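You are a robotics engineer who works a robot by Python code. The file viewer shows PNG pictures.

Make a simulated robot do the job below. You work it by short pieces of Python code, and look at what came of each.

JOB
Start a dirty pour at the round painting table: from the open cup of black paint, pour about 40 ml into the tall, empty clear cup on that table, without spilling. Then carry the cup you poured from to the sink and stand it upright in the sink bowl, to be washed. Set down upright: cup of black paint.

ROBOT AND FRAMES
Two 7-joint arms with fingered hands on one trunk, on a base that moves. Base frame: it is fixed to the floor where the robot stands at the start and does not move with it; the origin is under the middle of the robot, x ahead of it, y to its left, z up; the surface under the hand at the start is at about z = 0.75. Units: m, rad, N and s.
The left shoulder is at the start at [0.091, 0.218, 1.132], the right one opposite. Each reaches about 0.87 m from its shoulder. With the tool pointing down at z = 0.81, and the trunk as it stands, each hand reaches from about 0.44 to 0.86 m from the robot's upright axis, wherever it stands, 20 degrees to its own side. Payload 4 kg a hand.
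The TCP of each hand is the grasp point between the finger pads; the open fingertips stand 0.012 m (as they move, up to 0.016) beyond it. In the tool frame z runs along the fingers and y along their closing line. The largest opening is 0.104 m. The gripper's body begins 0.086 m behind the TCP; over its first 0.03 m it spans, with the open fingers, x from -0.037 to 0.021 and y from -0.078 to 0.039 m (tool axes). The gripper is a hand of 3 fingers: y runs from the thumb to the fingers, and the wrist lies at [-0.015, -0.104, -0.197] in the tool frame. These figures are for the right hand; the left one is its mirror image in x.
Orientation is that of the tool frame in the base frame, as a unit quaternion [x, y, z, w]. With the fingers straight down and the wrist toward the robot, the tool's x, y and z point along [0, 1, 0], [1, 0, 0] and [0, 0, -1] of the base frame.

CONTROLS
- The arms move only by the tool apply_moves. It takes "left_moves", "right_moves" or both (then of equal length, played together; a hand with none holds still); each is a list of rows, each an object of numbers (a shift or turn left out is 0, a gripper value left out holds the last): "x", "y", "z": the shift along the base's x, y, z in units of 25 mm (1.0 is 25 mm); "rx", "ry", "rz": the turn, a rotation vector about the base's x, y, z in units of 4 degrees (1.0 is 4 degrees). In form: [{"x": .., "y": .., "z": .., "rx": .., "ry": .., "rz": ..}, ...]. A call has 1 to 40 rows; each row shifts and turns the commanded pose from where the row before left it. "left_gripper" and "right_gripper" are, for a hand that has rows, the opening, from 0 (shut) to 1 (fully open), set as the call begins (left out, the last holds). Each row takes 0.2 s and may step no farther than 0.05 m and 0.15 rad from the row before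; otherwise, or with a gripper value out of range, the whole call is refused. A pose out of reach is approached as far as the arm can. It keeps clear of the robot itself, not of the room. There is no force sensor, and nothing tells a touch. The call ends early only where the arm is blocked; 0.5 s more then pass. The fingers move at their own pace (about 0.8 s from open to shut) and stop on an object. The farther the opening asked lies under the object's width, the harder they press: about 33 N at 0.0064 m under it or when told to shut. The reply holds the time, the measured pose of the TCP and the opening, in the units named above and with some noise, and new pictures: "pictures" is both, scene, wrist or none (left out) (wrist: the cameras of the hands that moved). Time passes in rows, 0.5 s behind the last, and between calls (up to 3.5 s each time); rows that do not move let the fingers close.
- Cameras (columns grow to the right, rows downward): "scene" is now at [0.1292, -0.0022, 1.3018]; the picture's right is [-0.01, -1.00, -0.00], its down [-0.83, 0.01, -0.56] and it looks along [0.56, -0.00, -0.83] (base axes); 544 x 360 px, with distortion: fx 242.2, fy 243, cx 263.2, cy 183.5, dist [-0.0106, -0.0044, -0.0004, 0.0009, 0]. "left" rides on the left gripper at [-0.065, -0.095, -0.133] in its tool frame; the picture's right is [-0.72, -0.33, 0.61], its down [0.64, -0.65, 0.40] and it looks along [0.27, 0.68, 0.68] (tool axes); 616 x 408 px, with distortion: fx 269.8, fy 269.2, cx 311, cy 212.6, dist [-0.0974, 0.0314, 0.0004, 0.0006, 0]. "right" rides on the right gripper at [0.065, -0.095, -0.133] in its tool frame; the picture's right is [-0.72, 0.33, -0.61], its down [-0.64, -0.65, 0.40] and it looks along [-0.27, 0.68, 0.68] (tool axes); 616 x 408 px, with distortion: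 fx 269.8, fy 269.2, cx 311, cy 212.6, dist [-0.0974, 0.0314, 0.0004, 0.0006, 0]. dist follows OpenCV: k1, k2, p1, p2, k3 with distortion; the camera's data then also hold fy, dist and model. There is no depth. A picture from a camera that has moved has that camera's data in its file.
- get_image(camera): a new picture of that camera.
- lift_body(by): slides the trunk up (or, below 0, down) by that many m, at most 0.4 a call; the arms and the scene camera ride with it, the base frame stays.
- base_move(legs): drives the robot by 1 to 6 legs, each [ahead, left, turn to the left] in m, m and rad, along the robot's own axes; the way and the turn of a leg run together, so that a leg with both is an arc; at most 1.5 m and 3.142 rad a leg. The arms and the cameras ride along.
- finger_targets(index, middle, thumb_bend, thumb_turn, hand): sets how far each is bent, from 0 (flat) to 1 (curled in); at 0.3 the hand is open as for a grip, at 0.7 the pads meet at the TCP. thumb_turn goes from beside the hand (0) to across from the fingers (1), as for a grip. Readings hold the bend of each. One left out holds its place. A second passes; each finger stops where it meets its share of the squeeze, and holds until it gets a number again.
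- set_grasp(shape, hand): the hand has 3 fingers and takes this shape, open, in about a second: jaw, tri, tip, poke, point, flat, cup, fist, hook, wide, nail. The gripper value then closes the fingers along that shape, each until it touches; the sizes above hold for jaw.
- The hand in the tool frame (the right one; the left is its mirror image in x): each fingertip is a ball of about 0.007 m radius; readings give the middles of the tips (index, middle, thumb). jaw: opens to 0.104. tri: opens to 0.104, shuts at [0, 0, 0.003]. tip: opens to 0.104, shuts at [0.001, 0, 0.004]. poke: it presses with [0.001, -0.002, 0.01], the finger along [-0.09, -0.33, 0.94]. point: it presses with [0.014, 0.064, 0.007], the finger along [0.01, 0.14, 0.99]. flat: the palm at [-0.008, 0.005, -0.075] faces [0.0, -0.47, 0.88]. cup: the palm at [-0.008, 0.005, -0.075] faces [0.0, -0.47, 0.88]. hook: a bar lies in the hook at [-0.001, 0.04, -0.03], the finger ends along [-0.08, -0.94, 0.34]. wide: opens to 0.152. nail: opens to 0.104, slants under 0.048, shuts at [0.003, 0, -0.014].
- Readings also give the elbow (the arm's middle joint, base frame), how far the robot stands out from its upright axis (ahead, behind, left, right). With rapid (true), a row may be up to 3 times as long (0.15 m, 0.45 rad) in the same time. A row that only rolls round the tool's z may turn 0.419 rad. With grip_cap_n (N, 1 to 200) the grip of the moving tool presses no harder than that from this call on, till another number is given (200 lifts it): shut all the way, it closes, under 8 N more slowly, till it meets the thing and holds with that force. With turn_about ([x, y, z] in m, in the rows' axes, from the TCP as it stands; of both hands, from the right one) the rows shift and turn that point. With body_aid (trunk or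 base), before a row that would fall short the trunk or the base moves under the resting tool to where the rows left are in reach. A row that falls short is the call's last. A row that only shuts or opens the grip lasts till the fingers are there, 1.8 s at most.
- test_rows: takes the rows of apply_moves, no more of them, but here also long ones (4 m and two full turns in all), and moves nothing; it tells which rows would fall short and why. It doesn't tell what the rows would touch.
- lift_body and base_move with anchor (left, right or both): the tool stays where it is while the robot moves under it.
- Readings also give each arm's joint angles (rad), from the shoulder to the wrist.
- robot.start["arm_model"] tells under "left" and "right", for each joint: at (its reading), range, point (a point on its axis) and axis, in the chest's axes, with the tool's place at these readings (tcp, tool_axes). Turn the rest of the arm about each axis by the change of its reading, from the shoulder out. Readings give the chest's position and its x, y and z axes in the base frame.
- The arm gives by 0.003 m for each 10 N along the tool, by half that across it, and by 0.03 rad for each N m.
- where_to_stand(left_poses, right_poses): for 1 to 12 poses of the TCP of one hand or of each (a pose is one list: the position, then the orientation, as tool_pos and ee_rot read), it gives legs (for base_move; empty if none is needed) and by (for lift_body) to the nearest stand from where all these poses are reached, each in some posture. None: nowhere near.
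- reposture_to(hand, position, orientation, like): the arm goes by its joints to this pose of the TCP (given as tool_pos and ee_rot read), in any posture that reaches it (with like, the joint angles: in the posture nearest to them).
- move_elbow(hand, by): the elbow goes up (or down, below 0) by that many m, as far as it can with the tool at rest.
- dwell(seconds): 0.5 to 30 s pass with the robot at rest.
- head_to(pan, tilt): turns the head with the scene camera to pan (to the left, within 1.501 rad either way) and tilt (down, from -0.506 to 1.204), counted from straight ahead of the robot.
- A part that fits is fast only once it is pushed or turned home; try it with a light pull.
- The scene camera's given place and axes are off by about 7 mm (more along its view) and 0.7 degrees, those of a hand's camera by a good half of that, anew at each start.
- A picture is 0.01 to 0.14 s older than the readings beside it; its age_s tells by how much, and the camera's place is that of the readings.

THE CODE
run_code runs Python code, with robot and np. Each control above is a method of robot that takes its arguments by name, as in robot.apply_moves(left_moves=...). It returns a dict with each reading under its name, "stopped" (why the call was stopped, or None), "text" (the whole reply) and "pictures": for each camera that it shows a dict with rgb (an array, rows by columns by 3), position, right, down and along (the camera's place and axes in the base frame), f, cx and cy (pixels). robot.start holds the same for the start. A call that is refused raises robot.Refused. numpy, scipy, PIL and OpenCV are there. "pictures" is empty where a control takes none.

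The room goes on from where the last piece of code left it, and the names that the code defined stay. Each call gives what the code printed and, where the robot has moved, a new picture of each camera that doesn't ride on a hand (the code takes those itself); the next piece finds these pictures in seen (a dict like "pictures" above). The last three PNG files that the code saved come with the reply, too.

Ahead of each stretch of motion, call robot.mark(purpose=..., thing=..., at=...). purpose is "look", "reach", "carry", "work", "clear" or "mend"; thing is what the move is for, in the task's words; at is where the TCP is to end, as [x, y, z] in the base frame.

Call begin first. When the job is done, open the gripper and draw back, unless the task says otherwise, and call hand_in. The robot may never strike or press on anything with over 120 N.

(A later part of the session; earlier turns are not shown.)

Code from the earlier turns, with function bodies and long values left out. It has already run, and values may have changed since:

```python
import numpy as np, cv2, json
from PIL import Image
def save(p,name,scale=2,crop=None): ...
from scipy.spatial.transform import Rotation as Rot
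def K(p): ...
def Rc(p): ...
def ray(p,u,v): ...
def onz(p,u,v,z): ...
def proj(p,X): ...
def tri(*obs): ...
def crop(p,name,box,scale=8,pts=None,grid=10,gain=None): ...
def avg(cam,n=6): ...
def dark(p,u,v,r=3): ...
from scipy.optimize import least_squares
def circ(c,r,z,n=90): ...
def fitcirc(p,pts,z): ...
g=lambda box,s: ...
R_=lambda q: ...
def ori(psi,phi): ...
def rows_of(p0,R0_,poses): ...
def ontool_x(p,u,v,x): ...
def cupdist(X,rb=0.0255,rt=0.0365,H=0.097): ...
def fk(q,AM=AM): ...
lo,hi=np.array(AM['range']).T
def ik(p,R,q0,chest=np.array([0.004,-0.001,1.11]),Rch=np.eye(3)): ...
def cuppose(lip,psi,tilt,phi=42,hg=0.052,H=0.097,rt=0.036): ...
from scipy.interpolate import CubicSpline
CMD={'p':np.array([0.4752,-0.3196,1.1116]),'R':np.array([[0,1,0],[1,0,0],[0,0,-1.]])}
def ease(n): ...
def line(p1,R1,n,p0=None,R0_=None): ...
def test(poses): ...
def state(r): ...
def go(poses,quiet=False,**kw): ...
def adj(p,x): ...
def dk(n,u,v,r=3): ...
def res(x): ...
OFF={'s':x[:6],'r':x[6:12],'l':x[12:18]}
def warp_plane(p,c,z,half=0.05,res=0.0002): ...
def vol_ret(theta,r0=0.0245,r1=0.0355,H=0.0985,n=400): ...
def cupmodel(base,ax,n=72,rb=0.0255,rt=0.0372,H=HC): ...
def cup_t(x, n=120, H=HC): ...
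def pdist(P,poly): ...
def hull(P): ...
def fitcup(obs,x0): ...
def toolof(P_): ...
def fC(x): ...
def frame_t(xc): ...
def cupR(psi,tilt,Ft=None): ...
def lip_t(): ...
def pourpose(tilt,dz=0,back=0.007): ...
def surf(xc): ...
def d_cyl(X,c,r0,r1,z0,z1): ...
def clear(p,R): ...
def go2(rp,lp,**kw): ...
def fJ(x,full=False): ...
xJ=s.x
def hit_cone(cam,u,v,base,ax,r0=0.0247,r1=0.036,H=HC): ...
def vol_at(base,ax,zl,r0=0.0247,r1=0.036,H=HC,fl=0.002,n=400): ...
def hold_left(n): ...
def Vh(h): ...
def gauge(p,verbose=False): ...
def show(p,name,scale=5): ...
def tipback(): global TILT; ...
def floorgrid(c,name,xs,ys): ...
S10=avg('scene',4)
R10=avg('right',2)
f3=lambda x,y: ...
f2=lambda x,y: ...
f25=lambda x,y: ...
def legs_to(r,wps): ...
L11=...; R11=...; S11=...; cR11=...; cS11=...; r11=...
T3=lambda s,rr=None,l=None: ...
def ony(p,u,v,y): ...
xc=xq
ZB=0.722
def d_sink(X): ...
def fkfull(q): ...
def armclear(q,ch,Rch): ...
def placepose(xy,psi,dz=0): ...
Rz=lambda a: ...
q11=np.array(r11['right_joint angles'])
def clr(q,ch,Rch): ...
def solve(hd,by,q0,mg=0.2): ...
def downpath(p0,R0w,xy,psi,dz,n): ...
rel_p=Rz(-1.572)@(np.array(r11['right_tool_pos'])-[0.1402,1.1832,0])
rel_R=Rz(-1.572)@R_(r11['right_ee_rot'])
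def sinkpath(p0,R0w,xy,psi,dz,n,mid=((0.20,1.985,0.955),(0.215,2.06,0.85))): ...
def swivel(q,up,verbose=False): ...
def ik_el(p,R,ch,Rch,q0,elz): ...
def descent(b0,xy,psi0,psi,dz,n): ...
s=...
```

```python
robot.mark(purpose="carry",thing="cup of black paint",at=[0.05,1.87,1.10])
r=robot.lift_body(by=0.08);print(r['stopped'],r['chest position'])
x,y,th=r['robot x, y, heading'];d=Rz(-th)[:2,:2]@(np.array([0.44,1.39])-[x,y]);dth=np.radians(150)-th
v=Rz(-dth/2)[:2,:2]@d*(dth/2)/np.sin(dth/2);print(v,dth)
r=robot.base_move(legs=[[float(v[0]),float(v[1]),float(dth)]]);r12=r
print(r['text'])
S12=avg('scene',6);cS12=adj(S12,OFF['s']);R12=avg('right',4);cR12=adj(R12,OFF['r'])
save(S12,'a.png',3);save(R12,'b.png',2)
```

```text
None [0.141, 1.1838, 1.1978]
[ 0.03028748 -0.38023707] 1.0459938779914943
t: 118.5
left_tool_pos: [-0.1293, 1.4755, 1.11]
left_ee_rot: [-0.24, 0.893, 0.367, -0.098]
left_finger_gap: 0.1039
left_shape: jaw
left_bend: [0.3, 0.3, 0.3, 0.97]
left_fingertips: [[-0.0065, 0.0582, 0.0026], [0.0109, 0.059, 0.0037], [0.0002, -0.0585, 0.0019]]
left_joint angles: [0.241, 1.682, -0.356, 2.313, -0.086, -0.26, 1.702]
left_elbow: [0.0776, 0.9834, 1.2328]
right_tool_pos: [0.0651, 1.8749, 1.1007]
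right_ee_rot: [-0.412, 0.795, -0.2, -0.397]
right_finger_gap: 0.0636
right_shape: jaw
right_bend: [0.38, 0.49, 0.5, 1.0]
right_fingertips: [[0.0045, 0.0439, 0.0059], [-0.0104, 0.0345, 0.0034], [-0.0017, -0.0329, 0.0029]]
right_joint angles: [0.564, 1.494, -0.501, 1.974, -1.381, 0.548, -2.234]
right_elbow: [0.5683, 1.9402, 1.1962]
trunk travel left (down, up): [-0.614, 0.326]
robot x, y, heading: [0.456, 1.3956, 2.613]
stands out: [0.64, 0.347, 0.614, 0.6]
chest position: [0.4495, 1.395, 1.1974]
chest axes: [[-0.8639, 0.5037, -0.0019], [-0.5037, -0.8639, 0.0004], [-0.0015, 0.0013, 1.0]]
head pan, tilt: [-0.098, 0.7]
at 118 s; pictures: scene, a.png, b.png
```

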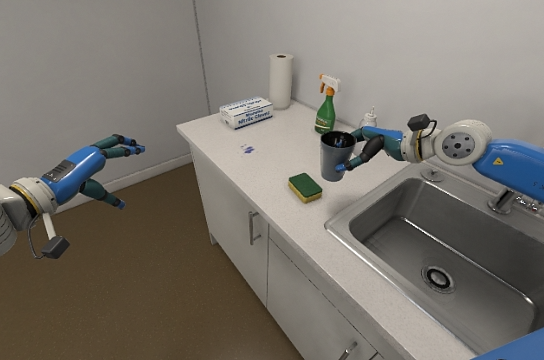

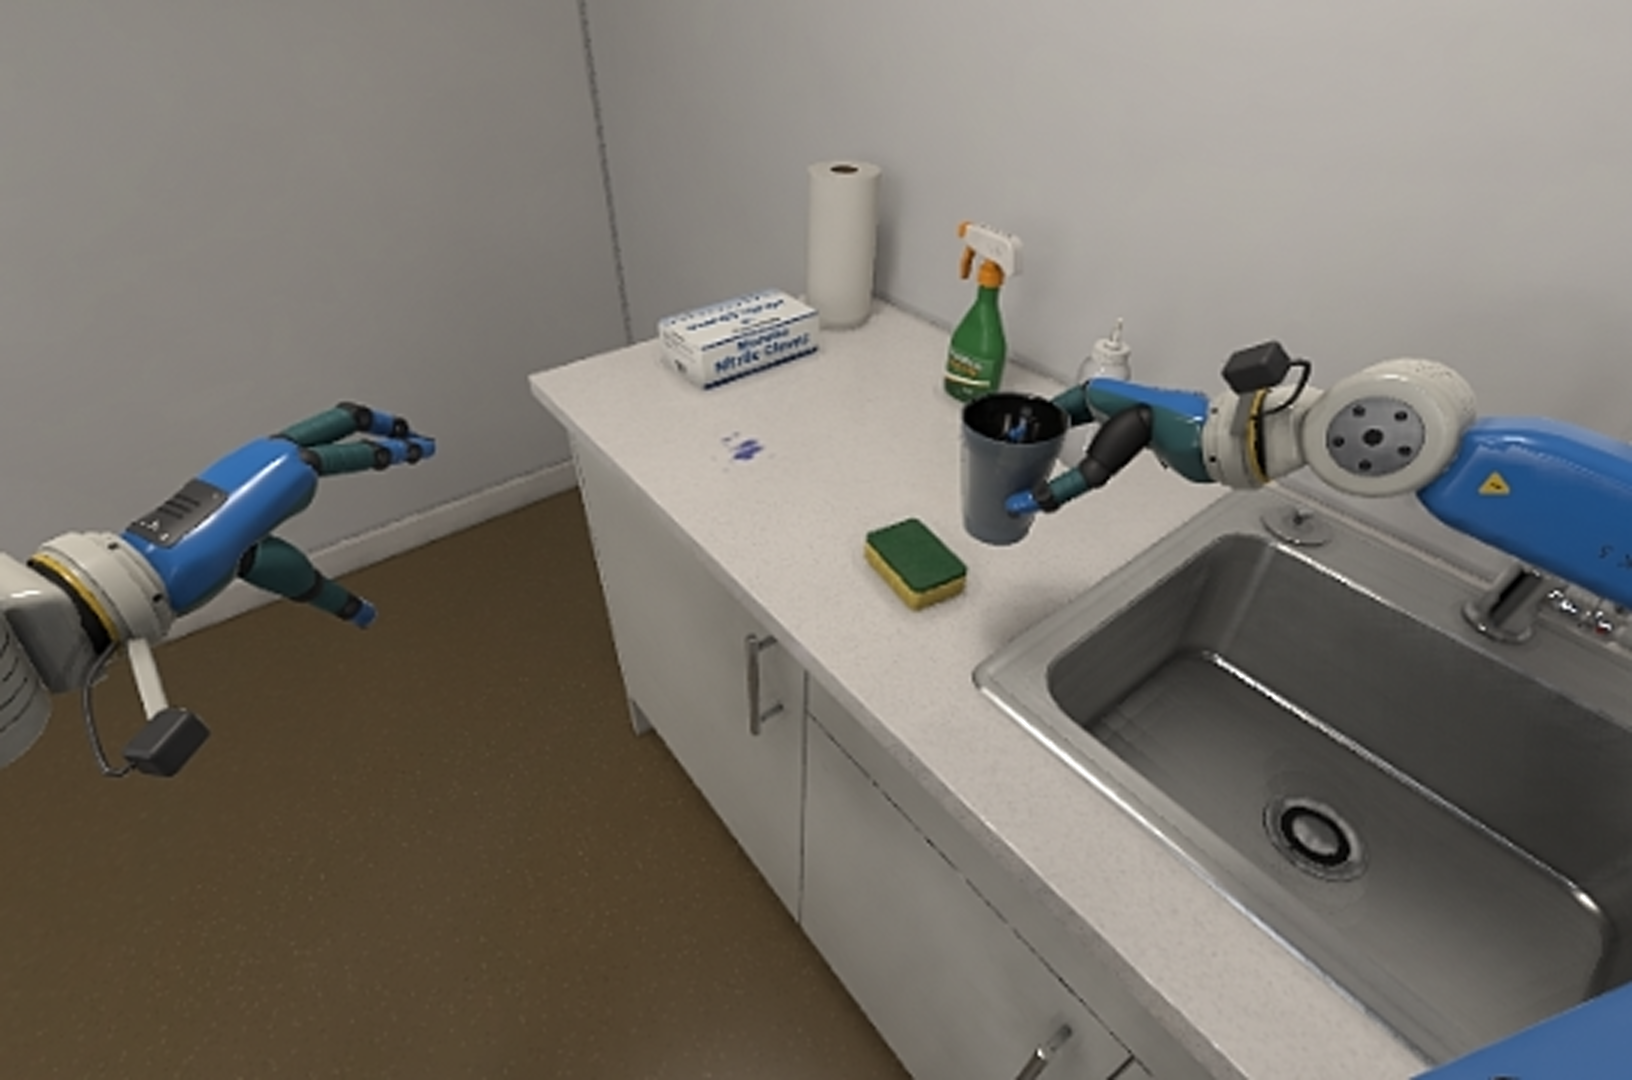

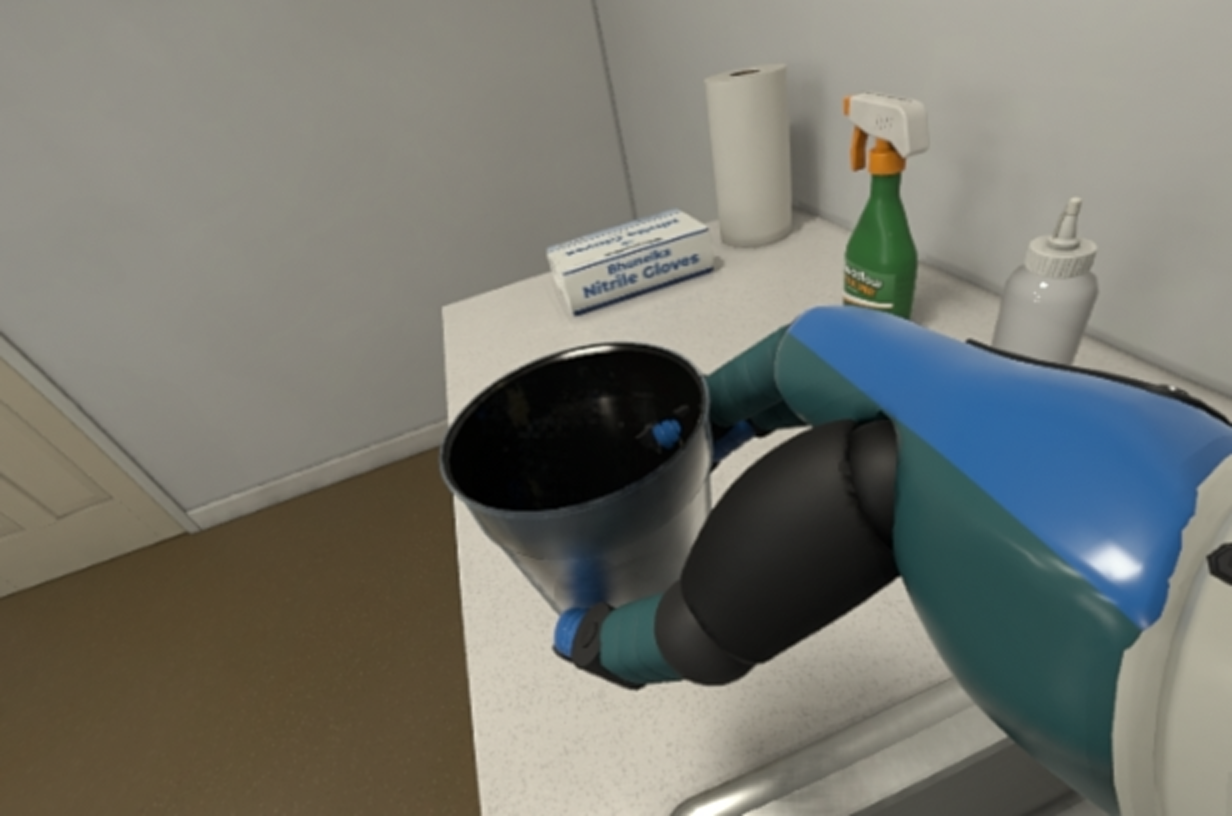

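```python
crop(cS12,'a.png',(340,165,544,345),6,gain=0.7,grid=20)
# dark ring of the drain in three views
ring12=[f3(*q) for q in [(1283,818),(1300,805),(1325,814),(1343,836),(1345,856),(1330,863),(1303,852),(1286,834)]]
h=g((215,92),8);ring11=[h(*q) for q in [(573,592),(590,579),(620,575),(650,579),(668,588)]]
h=g((340,200),14);ringR11=[h(*q) for q in [(545,300),(572,350),(550,415),(480,457),(400,468),(320,450)]]
def fD(x):
    C=circ(x[:2],x[3],x[2]);return np.concatenate([pdist(np.array(P),proj(c,C)) for c,P in ((cS12,ring12),(cS11,ring11),(cR11,ringR11))])
s=least_squares(fD,[0.35,2.13,0.72,0.025],x_scale=0.001);print('drain',s.x.round(4),s.fun.round(1))
print('knob',proj(cS12,[0.156,2.3028,0.932]),f3(1303,510),'FL',onz(cS12,*f3(973,680),0.905))
for n,q in dict(inFL=(1050,685),inFront=(1180,805),inFront2=(1400,1000),inLeft=(1140,598),inBack=(1400,615),edge=(800,655),edge2=(1200,1040)).items(): print(n,onz(cS12,*f3(*q),0.906).round(3))
for z in (0.715,0.722,0.73): print(z,'backfoot',onz(cS12,*f3(1330,745),z).round(3),'leftfoot',onz(cS12,*f3(1140,692),z).round(3))
# intersect the far fillet line of two views
def plane(c,a,b): n=np.cross(ray(c,*a),ray(c,*b));return n/np.linalg.norm(n),c['position']
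n1,o1=plane(cS12,f3(1215,655),f3(1480,835));n2,o2=plane(cS11,(250,150.3),(310,146.4))
A=np.array([n1,n2,[1,0,0]]);print('fillet',np.linalg.solve(A,[n1@o1,n2@o2,0.25]))
ch=np.array(r12['chest position']);Rch=np.array(r12['chest axes']).T;q12=np.array(r12['right_joint angles'])
print('fk check',ch+Rch@fk(q12)[0],r12['right_tool_pos'])
for b0,psi0,psi,xy,elz in [((0.20,1.985,0.975),212,200,(0.215,2.10),1.33),((0.20,1.985,0.975),208,198,(0.215,2.11),1.33),((0.20,1.985,0.975),212,200,(0.215,2.10),1.30)]:
    R=cupR(psi0,0);p=np.array(b0)-R@xc[:3]
    qa,e=ik_el(p,R,ch,Rch,np.array([0.27,2.05,-0.87,2.01,-2.1,-0.28,-1.33]),elz)
    J=[fkfull(q12+(qa-q12)*s) for s in np.linspace(0,1,11)]
    tl=max(np.degrees(np.arccos(min(1,(j[1]@cup_t(xc,4)[2])[2]))) for j in J)
    print('qa',qa.round(2),round(e,3),'tilt',round(tl,1),'tap',min(armclear(q12+(qa-q12)*s,ch,Rch)[0]['tap'] for s in np.linspace(0,1,11)))
    q=qa;tp=[]
    for p,R in descent(b0,xy,psi0,psi,0,12):
        q,e=ik(p,R,q,ch,Rch);c,el,wr=armclear(q,ch,Rch);tp.append(c['tap'])
    print('   ',c,el,wr,q.round(2),tp)
```

```text
drain [0.3459 2.1075 0.7387 0.0291] [ 0.5  0.6 -0.1 -1.1 -0.4  0.6  0.4  0.6 -0.2 -0.  -0.1  0.2  0.3 -0.2  0.5  0.7  0.1 -0.7 -1.7]
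knob [[435.84347351 170.915448  ]] (434.00333333333333, 169.67) FL [0.08724313 1.85048138 0.905     ]
inFL [0.132 1.901 0.906]
inFront [0.268 1.888 0.906]
inFront2 [0.43  1.877 0.906]
inLeft [0.114 2.065 0.906]
inBack [0.281 2.254 0.906]
edge [-0.027  1.742  0.906]
edge2 [0.365 1.754 0.906]
0.715 backfoot [0.304 2.252 0.715] leftfoot [0.13  2.143 0.715]
0.722 backfoot [0.304 2.245 0.722] leftfoot [0.132 2.136 0.722]
0.73 backfoot [0.304 2.236 0.73 ] leftfoot [0.134 2.129 0.73 ]
fillet [0.25       2.21392267 0.76496714]
fk check [0.06560486 1.87201606 1.10271958] [0.0651, 1.8749, 1.1007]
qa [ 0.24  2.05 -0.82  2.08 -1.7  -0.22 -1.7 ] 0.0 tilt 1.3 tap 0.055
    {'fore': 0.055, 'wrist': 0.082, 'elbow': 0.114, 'hand': 0.071, 'cup': 0.063, 'tap': 0.17} [0.595 1.917 1.106] [0.414 2.054 0.878] [ 0.27  1.32 -1.02  1.32 -1.96 -0.32 -1.74] [0.062, 0.058, 0.052, 0.048, 0.05, 0.063, 0.084, 0.111, 0.137, 0.154, 0.166, 0.17]
qa [ 0.37  2.05 -0.94  2.14 -1.23 -0.21 -2.15] 0.0 tilt 1.2 tap 0.067
    {'fore': 0.061, 'wrist': 0.086, 'elbow': 0.123, 'hand': 0.072, 'cup': 0.063, 'tap': 0.163} [0.584 1.923 1.114] [0.412 2.057 0.878] [ 0.35  1.34 -1.15  1.3  -1.8  -0.35 -1.83] [0.079, 0.074, 0.068, 0.063, 0.063, 0.072, 0.091, 0.114, 0.133, 0.149, 0.159, 0.163]
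qa [ 1.54  2.03 -2.07  2.09 -2.13 -0.09 -1.42] 0.0 tilt 9.0 tap 0.054
    {'fore': 0.086, 'wrist': 0.082, 'elbow': 0.197, 'hand': 0.071, 'cup': 0.063, 'tap': 0.12} [0.496 1.947 1.17 ] [0.414 2.054 0.878] [ 1.01  1.3  -2.22  1.31 -1.37 -0.75 -1.82] [0.063, 0.058, 0.052, 0.048, 0.052, 0.066, 0.086, 0.096, 0.105, 0.112, 0.117, 0.12]
at 118 s; pictures: a.png
```

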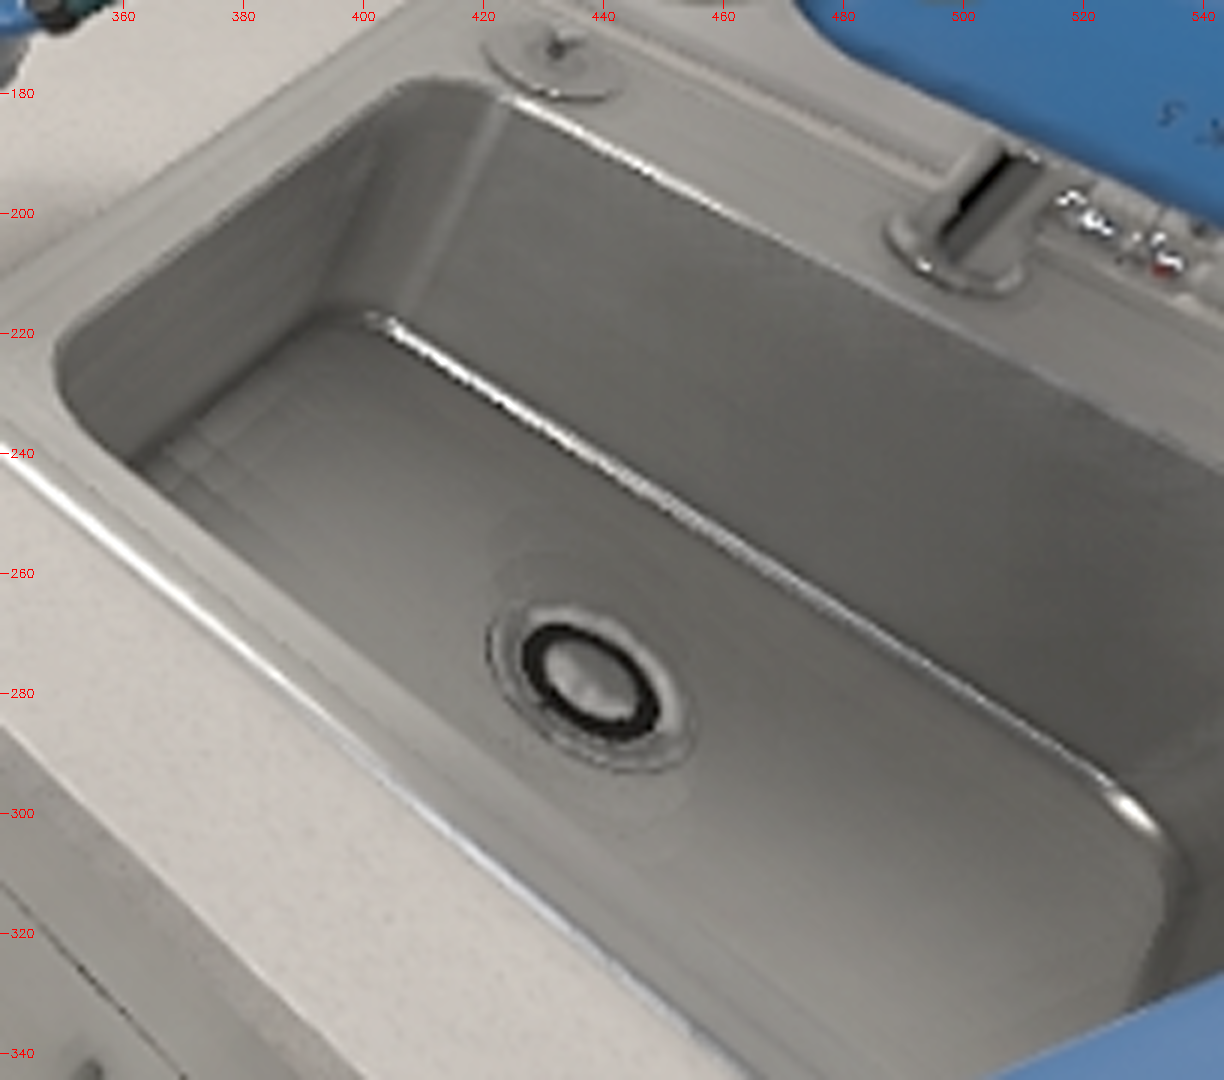

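```python
def sheet(items,name,half=14,scale=9):
    ims=[]
    for c,(u,v) in items:
        u,v=int(round(u)),int(round(v));H,W=c['rgb'].shape[:2];u=min(max(u,half),W-half);v=min(max(v,half),H-half)
        ims.append(crop(c,None,(u-half,v-half,u+half,v+half),scale,grid=5,gain=0.8))
    while len(ims)%5: ims.append(ims[0]*0)
    Image.fromarray(np.vstack([np.hstack(ims[i:i+5]) for i in range(0,len(ims),5)])).save(name)
it=[(cS11,f3(724,318)),(cR11,f2(587,238)),(cS12,f3(1300,515)),(cS11,f3(514,215)),(cR11,f2(352,160)),
    (cS12,f3(1120,320)),(cR12,f2(1075,200)),(cS11,f3(572,525)),(cR11,f2(268,482)),(cS12,f3(917,602)),
    (cS11,f3(45,515)),(cR11,f2(25,430)),(cS12,f3(705,385)),(cR12,f2(575,313)),(cS11,f3(158,413)),
    (cR11,f2(160,345)),(cS12,f3(818,352)),(cR12,f2(712,270)),(cS11,f3(526,720)),(cS12,f3(805,712))]
sheet(it,'a.png')
```

```text
at 118 s; pictures: a.png
```

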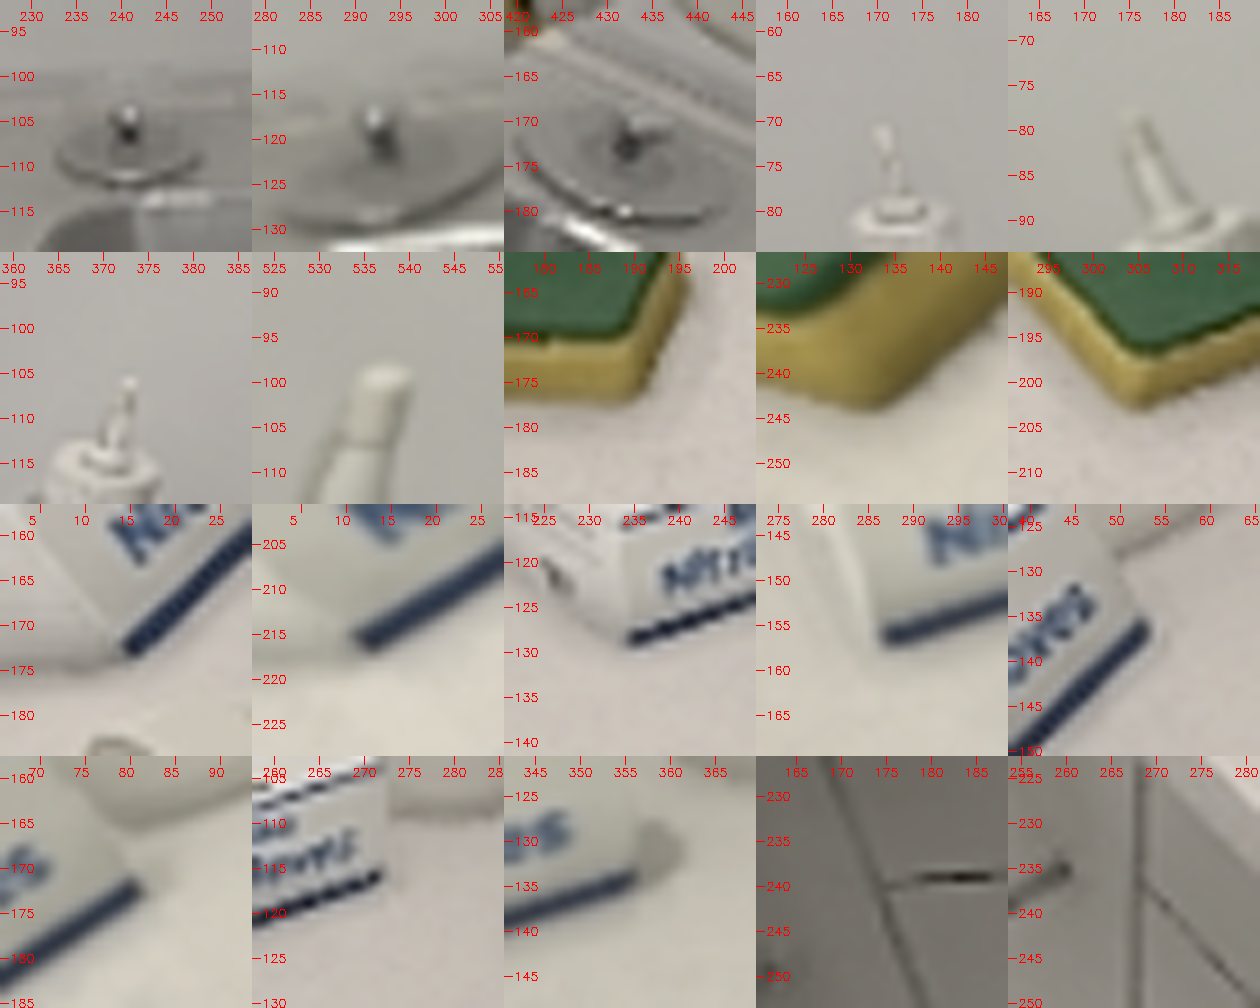

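```python
FE=[{'S11':(240.8,106.5),'R11':(293,121),'S12':(432.3,172.8),'L11':f2(718,455)},
{'S11':(170.6,71.2),'R11':(175.8,79),'S12':(373,106),'R12':(537.3,99.3)},
{'S11':(190,177.3),'R11':(133,244),'S12':(305,201.5)},
{'S11':(14.6,173),'R11':(11.8,216.2),'S12':(234.2,128.7),'R12':(286.8,156.6)},
{'S11':(53,136.3),'R11':(81,172.2),'S12':(272,115.9),'R12':(356.2,134)},
{'S11':(174.7,240),'S12':(268.1,236.4),'R11':f2(285,668)},
{'S12':f3(529,378),'R12':f2(442,307),'S10':f3(462,211),'R10':f2(473,175)}]
VV={'S11':(S11,'s',0),'R11':(R11,'r',0),'L11':(L11,'l',0),'S12':(S12,'s',1),'R12':(R12,'r',1),'S10':(S10,'s',2),'R10':(R10,'r',2)}
def shift(c,d,o):
    q=dict(c);R=Rz(d[2]);q['position']=R@(c['position']-o)+o+[d[0],d[1],0]
    for k in ('right','down','along'): q[k]=R@c[k]
    return q
OR=[np.array([0.14,1.183,0]),np.array([0.456,1.396,0]),np.array([-0.244,0,0])]
def cams(x):
    off={'s':x[:6],'r':x[6:12],'l':x[12:18]};D=[x[18:21],np.zeros(3),x[21:24]]
    return {n:shift(adj(p,off[k]),D[i],OR[i]) for n,(p,k,i) in VV.items()}
h=g((340,165),6);ring12=[h(*q) for q in [(530,660),(545,635),(575,631),(615,650),(645,685),(650,715),(620,734),(580,722),(545,695)]]
def fB(x):
    C=cams(x);X=x[28:].reshape(-1,3);e=[]
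    for o,Xi in zip(FE,X):
        for n,uv in o.items(): e+=list((proj(C[n],Xi)[0]-uv)/0.6)
    cr=circ(x[24:26],x[27],x[26])
    for n,P in (('S12',ring12),('S11',ring11),('R11',ringR11)): e+=list(pdist(np.array(P),proj(C[n],cr))/0.7)
    e+=list((x[:3]-OFF['s'][:3])/.003)+list((x[3:6]-OFF['s'][3:])/.004)+list((x[6:9]-OFF['r'][:3])/.002)+list((x[9:12]-OFF['r'][3:])/.004)+list((x[12:15]-xJ[:3])/.003)+list((x[15:18]-xJ[3:6])/.005)
    e+=list(x[18:21]/[.008,.008,.008])+list(x[21:24]/[.01,.01,.01])
    return np.array(e)
C0=cams(np.r_[OFF['s'],OFF['r'],xJ[:6],np.zeros(6)])
X0=[tri(*[(C0[n],*uv) for n,uv in o.items()])[0] for o in FE]
s=least_squares(fB,np.r_[OFF['s'],OFF['r'],xJ[:6],np.zeros(6),0.346,2.11,0.735,0.029,np.ravel(X0)],x_scale=0.001,loss='soft_l1');xB=s.x
cov=np.linalg.inv(s.jac.T@s.jac)
print(xB[:18].round(4));print('stand shifts',xB[18:24].round(4));print('drain',xB[24:28].round(4),np.sqrt(np.diag(cov))[24:28].round(4));print(xB[28:].reshape(-1,3).round(3));print(s.fun.round(1))
CB=cams(xB)
for n,q in dict(inFL=(1050,685),inFront=(1180,805),inFront2=(1400,1000),inLeft=(1140,598),inBack=(1400,615),edge=(800,655),edge2=(1200,1040)).items(): print(n,onz(CB['S12'],*f3(*q),0.906).round(3))
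for z in (0.72,0.73,0.74,0.75): print(z,'backfoot',onz(CB['S12'],*f3(1330,745),z).round(3),onz(CB['S11'],280,151,z).round(3),'leftfoot',onz(CB['S12'],*f3(1140,692),z).round(3))
```

```text
[-0.0052 -0.     -0.002  -0.0079  0.0062 -0.0006 -0.0034 -0.0032 -0.0008  0.005   0.0008  0.0046  0.0027  0.0027  0.0047 -0.0138 -0.001   0.0003]
stand shifts [-0.0039 -0.002  -0.0023  0.0004 -0.0023  0.0002]
drain [0.3475 2.103  0.7398 0.0266] [0.0026 0.0063 0.0066 0.0007]
[[ 0.153  2.299  0.922]
 [-0.082  2.226  1.087]
 [-0.006  1.864  0.909]
 [-0.508  1.928  0.913]
 [-0.512  2.137  0.912]
 [-0.08   1.795  0.716]
 [-0.693  1.737  0.909]]
[ 0.5 -0.3 -0.1  0.3 -0.  -0.2 -0.   0.1 -0.1 -0.  -0.3  0.3  0.1  0.2  0.2 -0.1 -0.1 -1.   0.2 -0.3 -2.4  1.6  0.2 -0.  -0.1  0.3 -0.3  0.1  0.3 -0.3  0.1
 -0.2 -0.2  0.1 -0.2  0.2  0.2 -0.   0.1  2.6  0.3  1.8 -0.4 -2.9 -0.2 -0.6  0.2  0.5  0.5 -0.1 -0.5 -0.   0.2 -0.2  0.3  0.1 -0.1  0.3  0.6  0.3  0.4  0.6
  0.1 -0.3 -0.1  0.1 -0.6 -0.2  0.2 -0.1 -0.5 -1.   0.1  0.4  0.2 -0.3  0.4 -0.  -0.1 -0.2 -0.3 -0.1 -0.3  0.2 -0.   0.2 -0.  -0.2 -0.   0.  -0.5 -0.3 -0.3
  0.  -0.2  0. ]
inFL [0.134 1.901 0.906]
inFront [0.27  1.888 0.906]
inFront2 [0.431 1.877 0.906]
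inLeft [0.116 2.064 0.906]
inBack [0.283 2.253 0.906]
edge [-0.024  1.741  0.906]
edge2 [0.366 1.754 0.906]
0.72 backfoot [0.307 2.246 0.72 ] [0.32  2.256 0.72 ] leftfoot [0.134 2.138 0.72 ]
0.73 backfoot [0.307 2.235 0.73 ] [0.317 2.241 0.73 ] leftfoot [0.137 2.128 0.73 ]
0.74 backfoot [0.307 2.224 0.74 ] [0.314 2.225 0.74 ] leftfoot [0.14  2.118 0.74 ]
0.75 backfoot [0.308 2.213 0.75 ] [0.311 2.21  0.75 ] leftfoot [0.142 2.109 0.75 ]
at 118 s; pictures: none, as the robot has not moved
```

```python
ZB=0.74
b0=(0.20,1.985,0.975);psi0=210
Ra_=cupR(psi0,0);pa=np.array(b0)-Ra_@xc[:3]
qa,e=ik_el(pa,Ra_,ch,Rch,np.array([0.3,2.05,-0.88,2.1,-1.5,-0.22,-1.9]),1.33);print(qa.round(2),e,[armclear(q12+(qa-q12)*s,ch,Rch)[0]['tap'] for s in np.linspace(0,1,6)])
assert e<0.02 and qa[5]<0 and abs(qa[0]-q12[0])<0.6
robot.mark(purpose="carry",thing="cup of black paint",at=pa.tolist())
r=robot.reposture_to(hand='right',position=pa.tolist(),orientation=Rot.from_matrix(Ra_).as_quat().tolist(),like=qa.tolist());r13=r
CMD['p'],CMD['R']=pa,Ra_;state(r)
S13=avg('scene',3);R13=avg('right',3);save(S13,'a.png',2.5);save(R13,'b.png',2)
q=np.array(r['right_joint angles']);ch=np.array(r['chest position']);Rch=np.array(r['chest axes']).T
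print(armclear(q,ch,Rch))
XY=(0.22,2.095);PS=199
dp=descent(b0,XY,psi0,PS,0.035,11)
for p,R in dp+[placepose(XY,PS)]:
    q,e=ik(p,R,q,ch,Rch);print(q.round(2),armclear(q,ch,Rch)[0])
print(test(dp+[placepose(XY,PS,-0.02)]))
```

```text
[ 0.31  2.05 -0.89  2.11 -1.47 -0.21 -1.91] 2.6834867883351876e-07 [0.113, 0.097, 0.078, 0.064, 0.061, 0.071]
t 120.2 stopped None pos [0.2064 1.982  1.0283] err mm [ 0.8 -0.  -0.1] rot err deg [ 0.1  -0.03  0.13] gap 0.0636 q [0.29, 2.065, -0.871, 2.119, -1.471, -0.22, -1.911] elbow [0.6414, 1.8835, 1.3359] chest [0.452, 1.3957, 1.196]
({'fore': 0.188, 'wrist': 0.182, 'elbow': 0.339, 'hand': 0.116, 'cup': 0.089, 'tap': 0.075}, array([0.642, 1.881, 1.333]), array([0.408, 1.973, 1.133]))
[ 0.29  2.03 -0.86  2.1  -1.45 -0.2  -1.95] {'fore': 0.184, 'wrist': 0.178, 'elbow': 0.33, 'hand': 0.112, 'cup': 0.086, 'tap': 0.07}
[ 0.28  2.   -0.87  2.06 -1.45 -0.2  -1.96] {'fore': 0.175, 'wrist': 0.169, 'elbow': 0.319, 'hand': 0.106, 'cup': 0.079, 'tap': 0.065}
[ 0.27  1.94 -0.88  2.01 -1.47 -0.21 -1.97] {'fore': 0.163, 'wrist': 0.155, 'elbow': 0.302, 'hand': 0.094, 'cup': 0.07, 'tap': 0.059}
[ 0.26  1.87 -0.9   1.94 -1.52 -0.21 -1.95] {'fore': 0.15, 'wrist': 0.139, 'elbow': 0.282, 'hand': 0.084, 'cup': 0.066, 'tap': 0.055}
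[ 0.26  1.8  -0.92  1.85 -1.59 -0.22 -1.92] {'fore': 0.139, 'wrist': 0.124, 'elbow': 0.259, 'hand': 0.073, 'cup': 0.066, 'tap': 0.059}
[ 0.26  1.73 -0.94  1.76 -1.65 -0.23 -1.89] {'fore': 0.129, 'wrist': 0.11, 'elbow': 0.236, 'hand': 0.069, 'cup': 0.068, 'tap': 0.07}
[ 0.26  1.65 -0.96  1.68 -1.68 -0.24 -1.88] {'fore': 0.12, 'wrist': 0.099, 'elbow': 0.213, 'hand': 0.072, 'cup': 0.066, 'tap': 0.088}
[ 0.25  1.59 -0.97  1.61 -1.68 -0.25 -1.91] {'fore': 0.105, 'wrist': 0.09, 'elbow': 0.192, 'hand': 0.075, 'cup': 0.067, 'tap': 0.109}
[ 0.25  1.53 -0.98  1.56 -1.67 -0.26 -1.94] {'fore': 0.092, 'wrist': 0.082, 'elbow': 0.174, 'hand': 0.076, 'cup': 0.068, 'tap': 0.126}
[ 0.24  1.49 -0.98  1.53 -1.66 -0.27 -1.97] {'fore': 0.083, 'wrist': 0.078, 'elbow': 0.162, 'hand': 0.077, 'cup': 0.068, 'tap': 0.136}
[ 0.24  1.48 -0.98  1.52 -1.65 -0.27 -1.98] {'fore': 0.08, 'wrist': 0.076, 'elbow': 0.158, 'hand': 0.077, 'cup': 0.068, 'tap': 0.14}
[ 0.26  1.39 -1.03  1.42 -1.74 -0.31 -1.93] {'fore': 0.062, 'wrist': 0.074, 'elbow': 0.133, 'hand': 0.077, 'cup': 0.068, 'tap': 0.162}
every row is in reach
right fingertips at the last pose, as now bent (base frame): [[0.202, 2.13, 0.775], [0.217, 2.124, 0.763], [0.233, 2.059, 0.771]]
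at 120 s; pictures: scene, a.png, b.png
```

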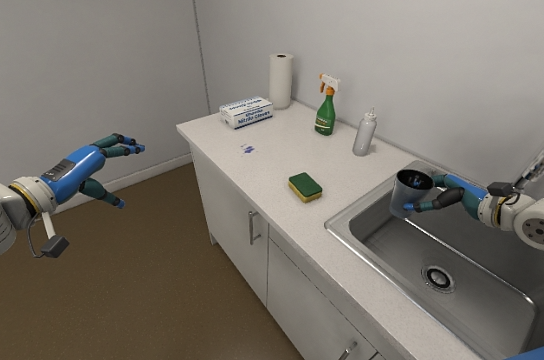

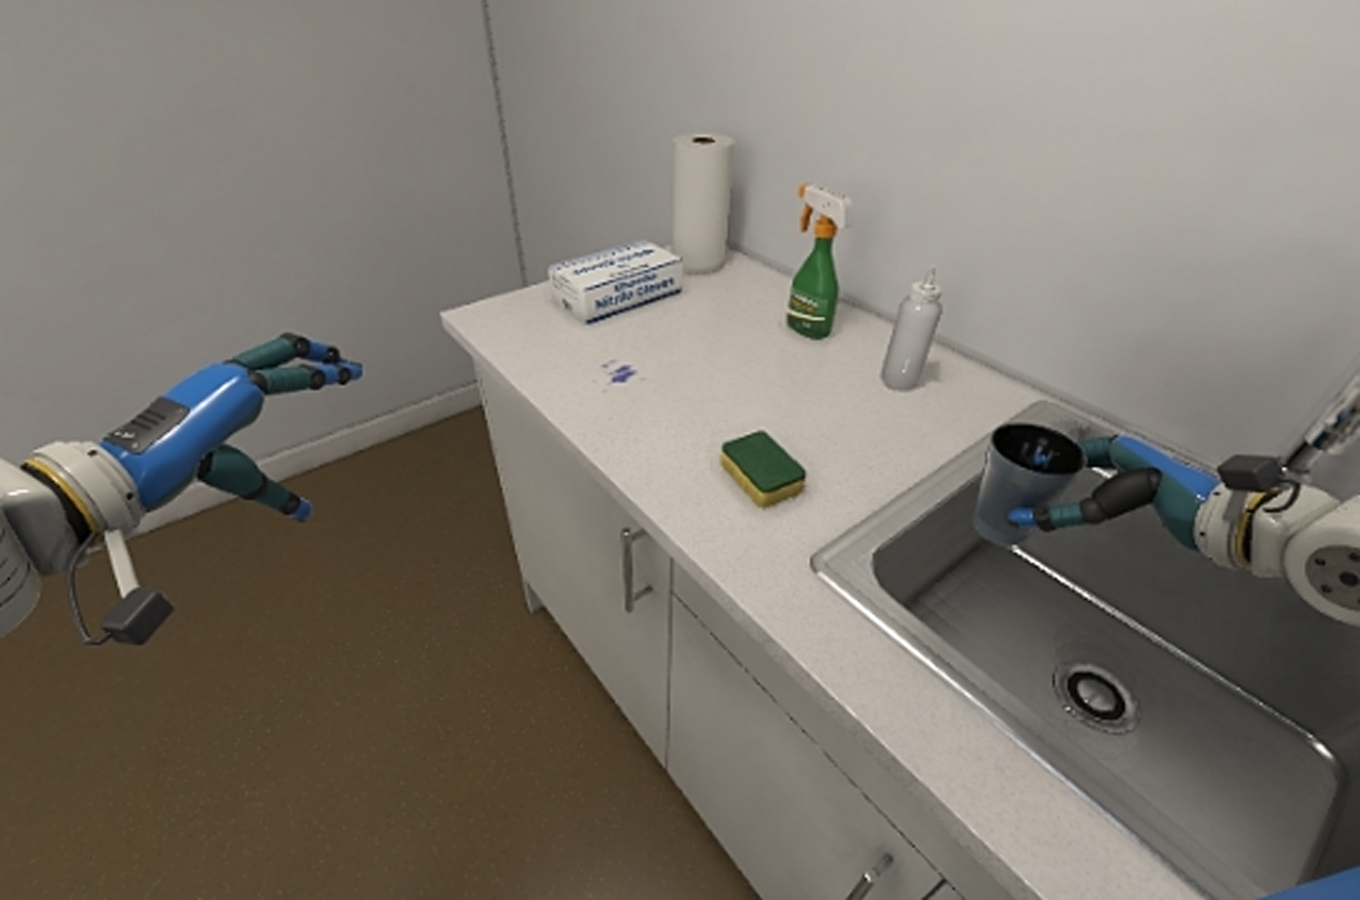

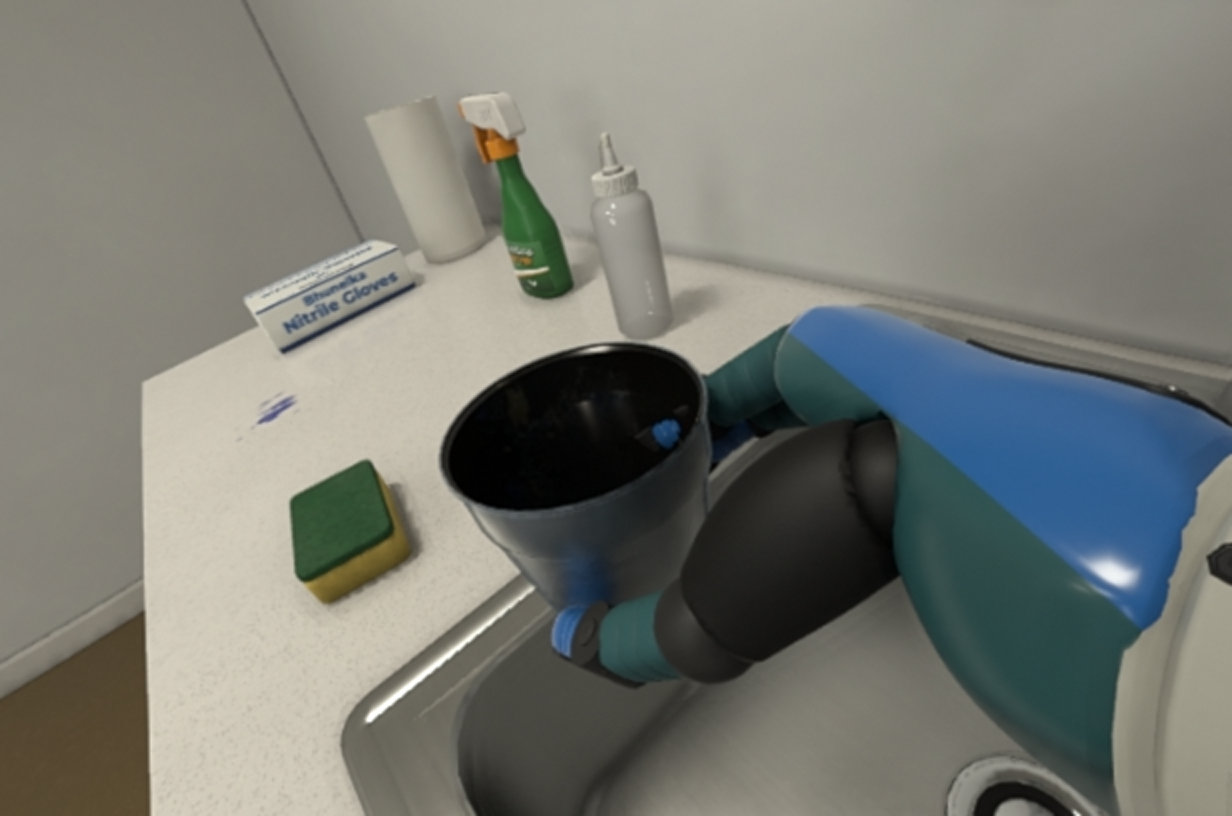

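```python
R13=avg('right',6);S13=avg('scene',6);cR13=adj(R13,xB[6:12]);cS13=adj(S13,xB[:6])
crop(cR13,'a.png',(465,365,560,408),12,gain=0.8,grid=5)
crop(cS13,'b.png',(412,256,464,300),20,gain=0.8,grid=5)
print(proj(cR13,xB[28:].reshape(-1,3)[[1,2,3,4]]))
crop(cR13,'c.png',(60,50,330,320),4,grid=20,pts=proj(cR13,xB[28:].reshape(-1,3)))
```

```text
[[302.55605713  67.96693074]
 [163.27815973 299.65801221]
 [140.31782054 175.82994855]
 [207.04432678 142.23858028]]
at 120 s; pictures: a.png, b.png, c.png
```

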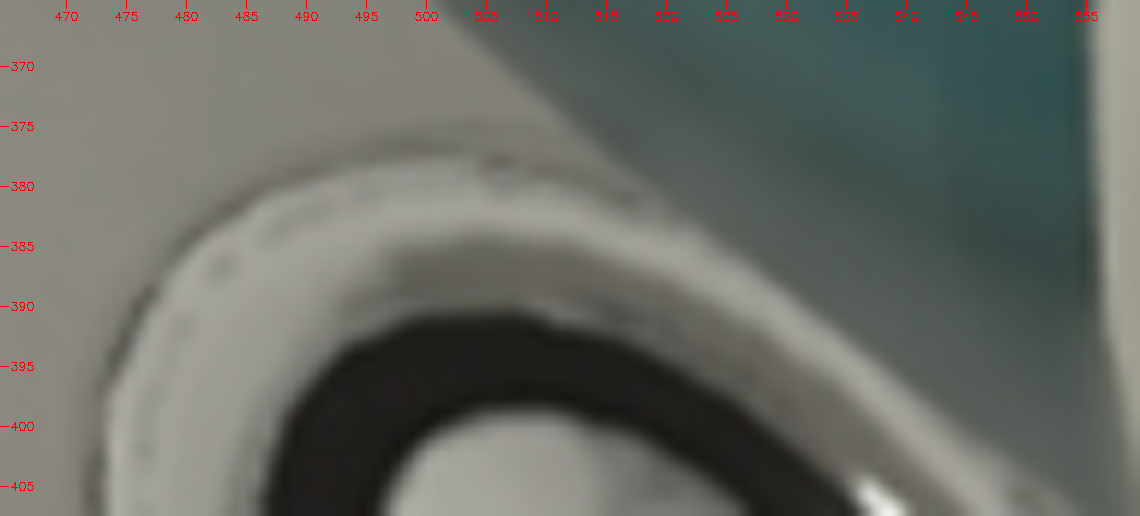

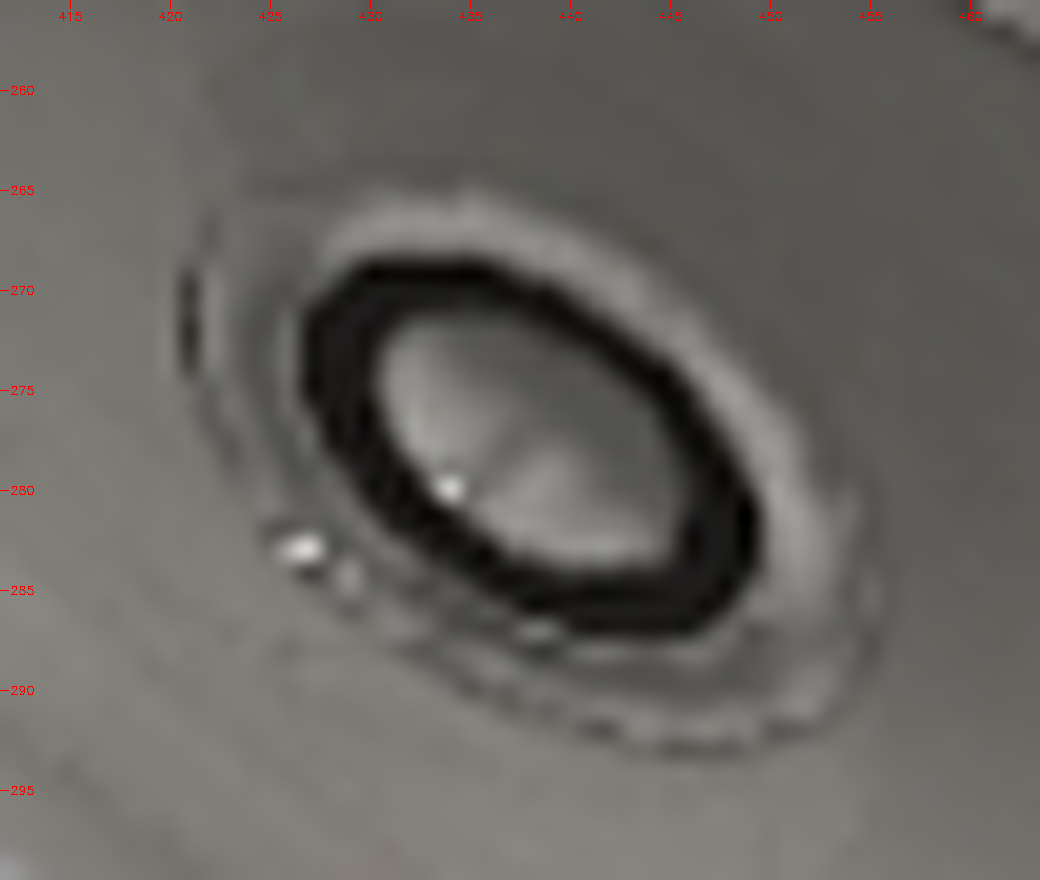

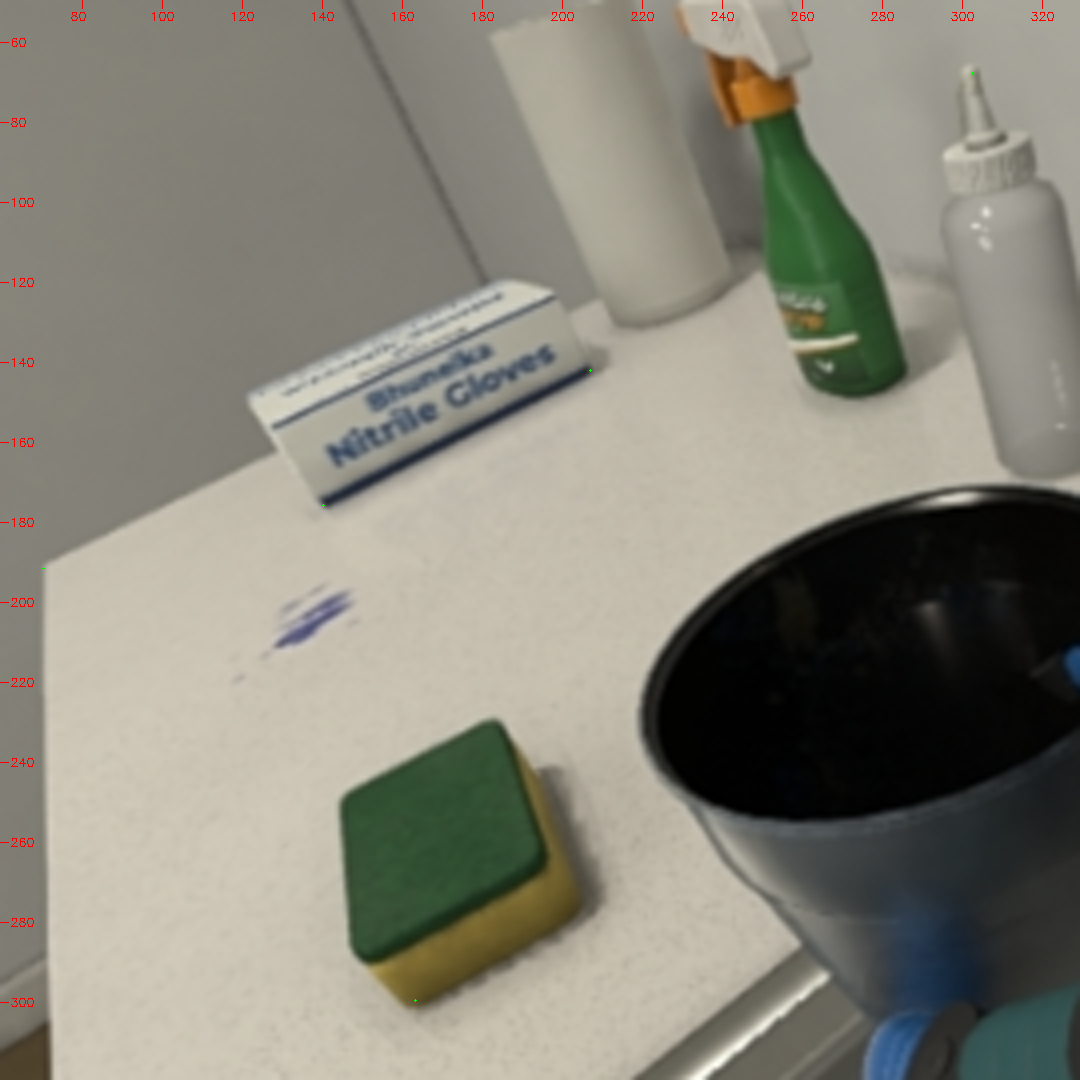

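```python
h=g((465,365),12)
flR=[h(*q) for q in [(100,490),(108,390),(145,300),(210,222),(300,175),(420,152),(530,162),(640,198)]]
dkR=[h(*q) for q in [(265,490),(290,405),(345,350),(420,318),(510,313),(620,342),(730,405),(830,480)]]
inR=[h(*q) for q in [(385,500),(420,445),(520,410),(620,428),(720,485)]]
h=g((412,256),20)
flS=[h(*q) for q in [(210,230),(188,320),(225,450),(300,575),(420,660),(590,730),(700,750),(810,728),(872,640),(865,520),(270,185)]]
dkS=[h(*q) for q in [(300,350),(330,290),(400,258),(480,258),(570,295),(670,380),(745,490),(758,560),(710,625),(620,636),(500,605),(400,535),(330,440)]]
inS=[h(*q) for q in [(380,380),(410,320),(500,315),(610,365),(680,470),(670,550),(580,567),(490,530)]]
for n,a,b in (('flange',flR,flS),('dark outer',dkR,dkS),('dark inner',inR,inS)):
    def fD(x):
        C=circ(x[:2],x[3],x[2]);return np.concatenate([pdist(np.array(P),proj(c,C)) for c,P in ((cR13,a),(cS13,b))])
    s=least_squares(fD,[0.347,2.105,0.735,0.03],x_scale=0.001);print(n,s.x.round(4),np.abs(s.fun).max().round(2))
# left wall foot: line in both views
n1,o1=plane(cS13,f25(910,600),f25(975,545));n2,o2=plane(cR13,f2(600,775),f2(690,690))
print('left fillet',np.linalg.solve(np.array([n1,n2,[0,1,0]]),[n1@o1,n2@o2,2.1]))
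print('rim FL',tri((cS13,*f25(811,568)),(cR13,*f2(342,740))))
```

```text
flange [0.3495 2.1051 0.7346 0.045 ] 1.36
dark outer [0.3493 2.1024 0.7398 0.0295] 1.05
dark inner [0.3494 2.103  0.7412 0.0197] 1.03
left fillet [0.1156289 2.1       0.6871275]
rim FL (array([0.09492489, 1.84397604, 0.90885713]), [array([0.1, 0.4]), array([-0.3, -0.9])])
at 120 s; pictures: none, as the robot has not moved
```

```python
ZB=0.738
dp=descent(b0,XY,psi0,PS,0.016,12)
robot.mark(purpose="carry",thing="cup of black paint",at=placepose(XY,PS)[0].tolist())
r=go(dp);r14=r
q=np.array(r['right_joint angles']);ch=np.array(r['chest position']);Rch=np.array(r['chest axes']).T
print(armclear(q,ch,Rch),r['right_fingertips'])
R14=avg('right',4);S14=avg('scene',6);cR14=adj(R14,xB[6:12]);cS14=adj(S14,xB[:6])
pt,Rt=toolof(R14);B,T,axc=cup_t(xc);MM=pt+np.vstack([B,T])@Rt.T;print('base',pt+Rt@xc[:3])
crop(cS14,'a.png',(350,180,500,300),8,gain=0.7,pts=proj(cS14,MM[::4]))
crop(cR14,'b.png',(0,0,616,408),2,gain=0.7,grid=0,pts=proj(cR14,MM[::3]))
```

```text
t 123.1 stopped None pos [0.2254 2.0909 0.8065] err mm [ 0.5 -0.1 -0.9] rot err deg [ 0.04 -0.19  0.09] gap 0.063 q [0.22, 1.429, -0.974, 1.473, -1.717, -0.284, -1.955] elbow [0.6136, 1.9181, 1.1366] chest [0.4521, 1.3959, 1.196]
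({'fore': 0.066, 'wrist': 0.073, 'elbow': 0.142, 'hand': 0.08, 'cup': 0.071, 'tap': 0.155}, array([0.615, 1.92 , 1.135]), array([0.421, 2.045, 0.911])) [[0.0048, 0.0433, 0.0073], [-0.0111, 0.0328, 0.0049], [0.0014, -0.0333, 0.0025]]
base [0.21852952 2.09283147 0.75405195]
at 123 s; pictures: scene, a.png, b.png
```

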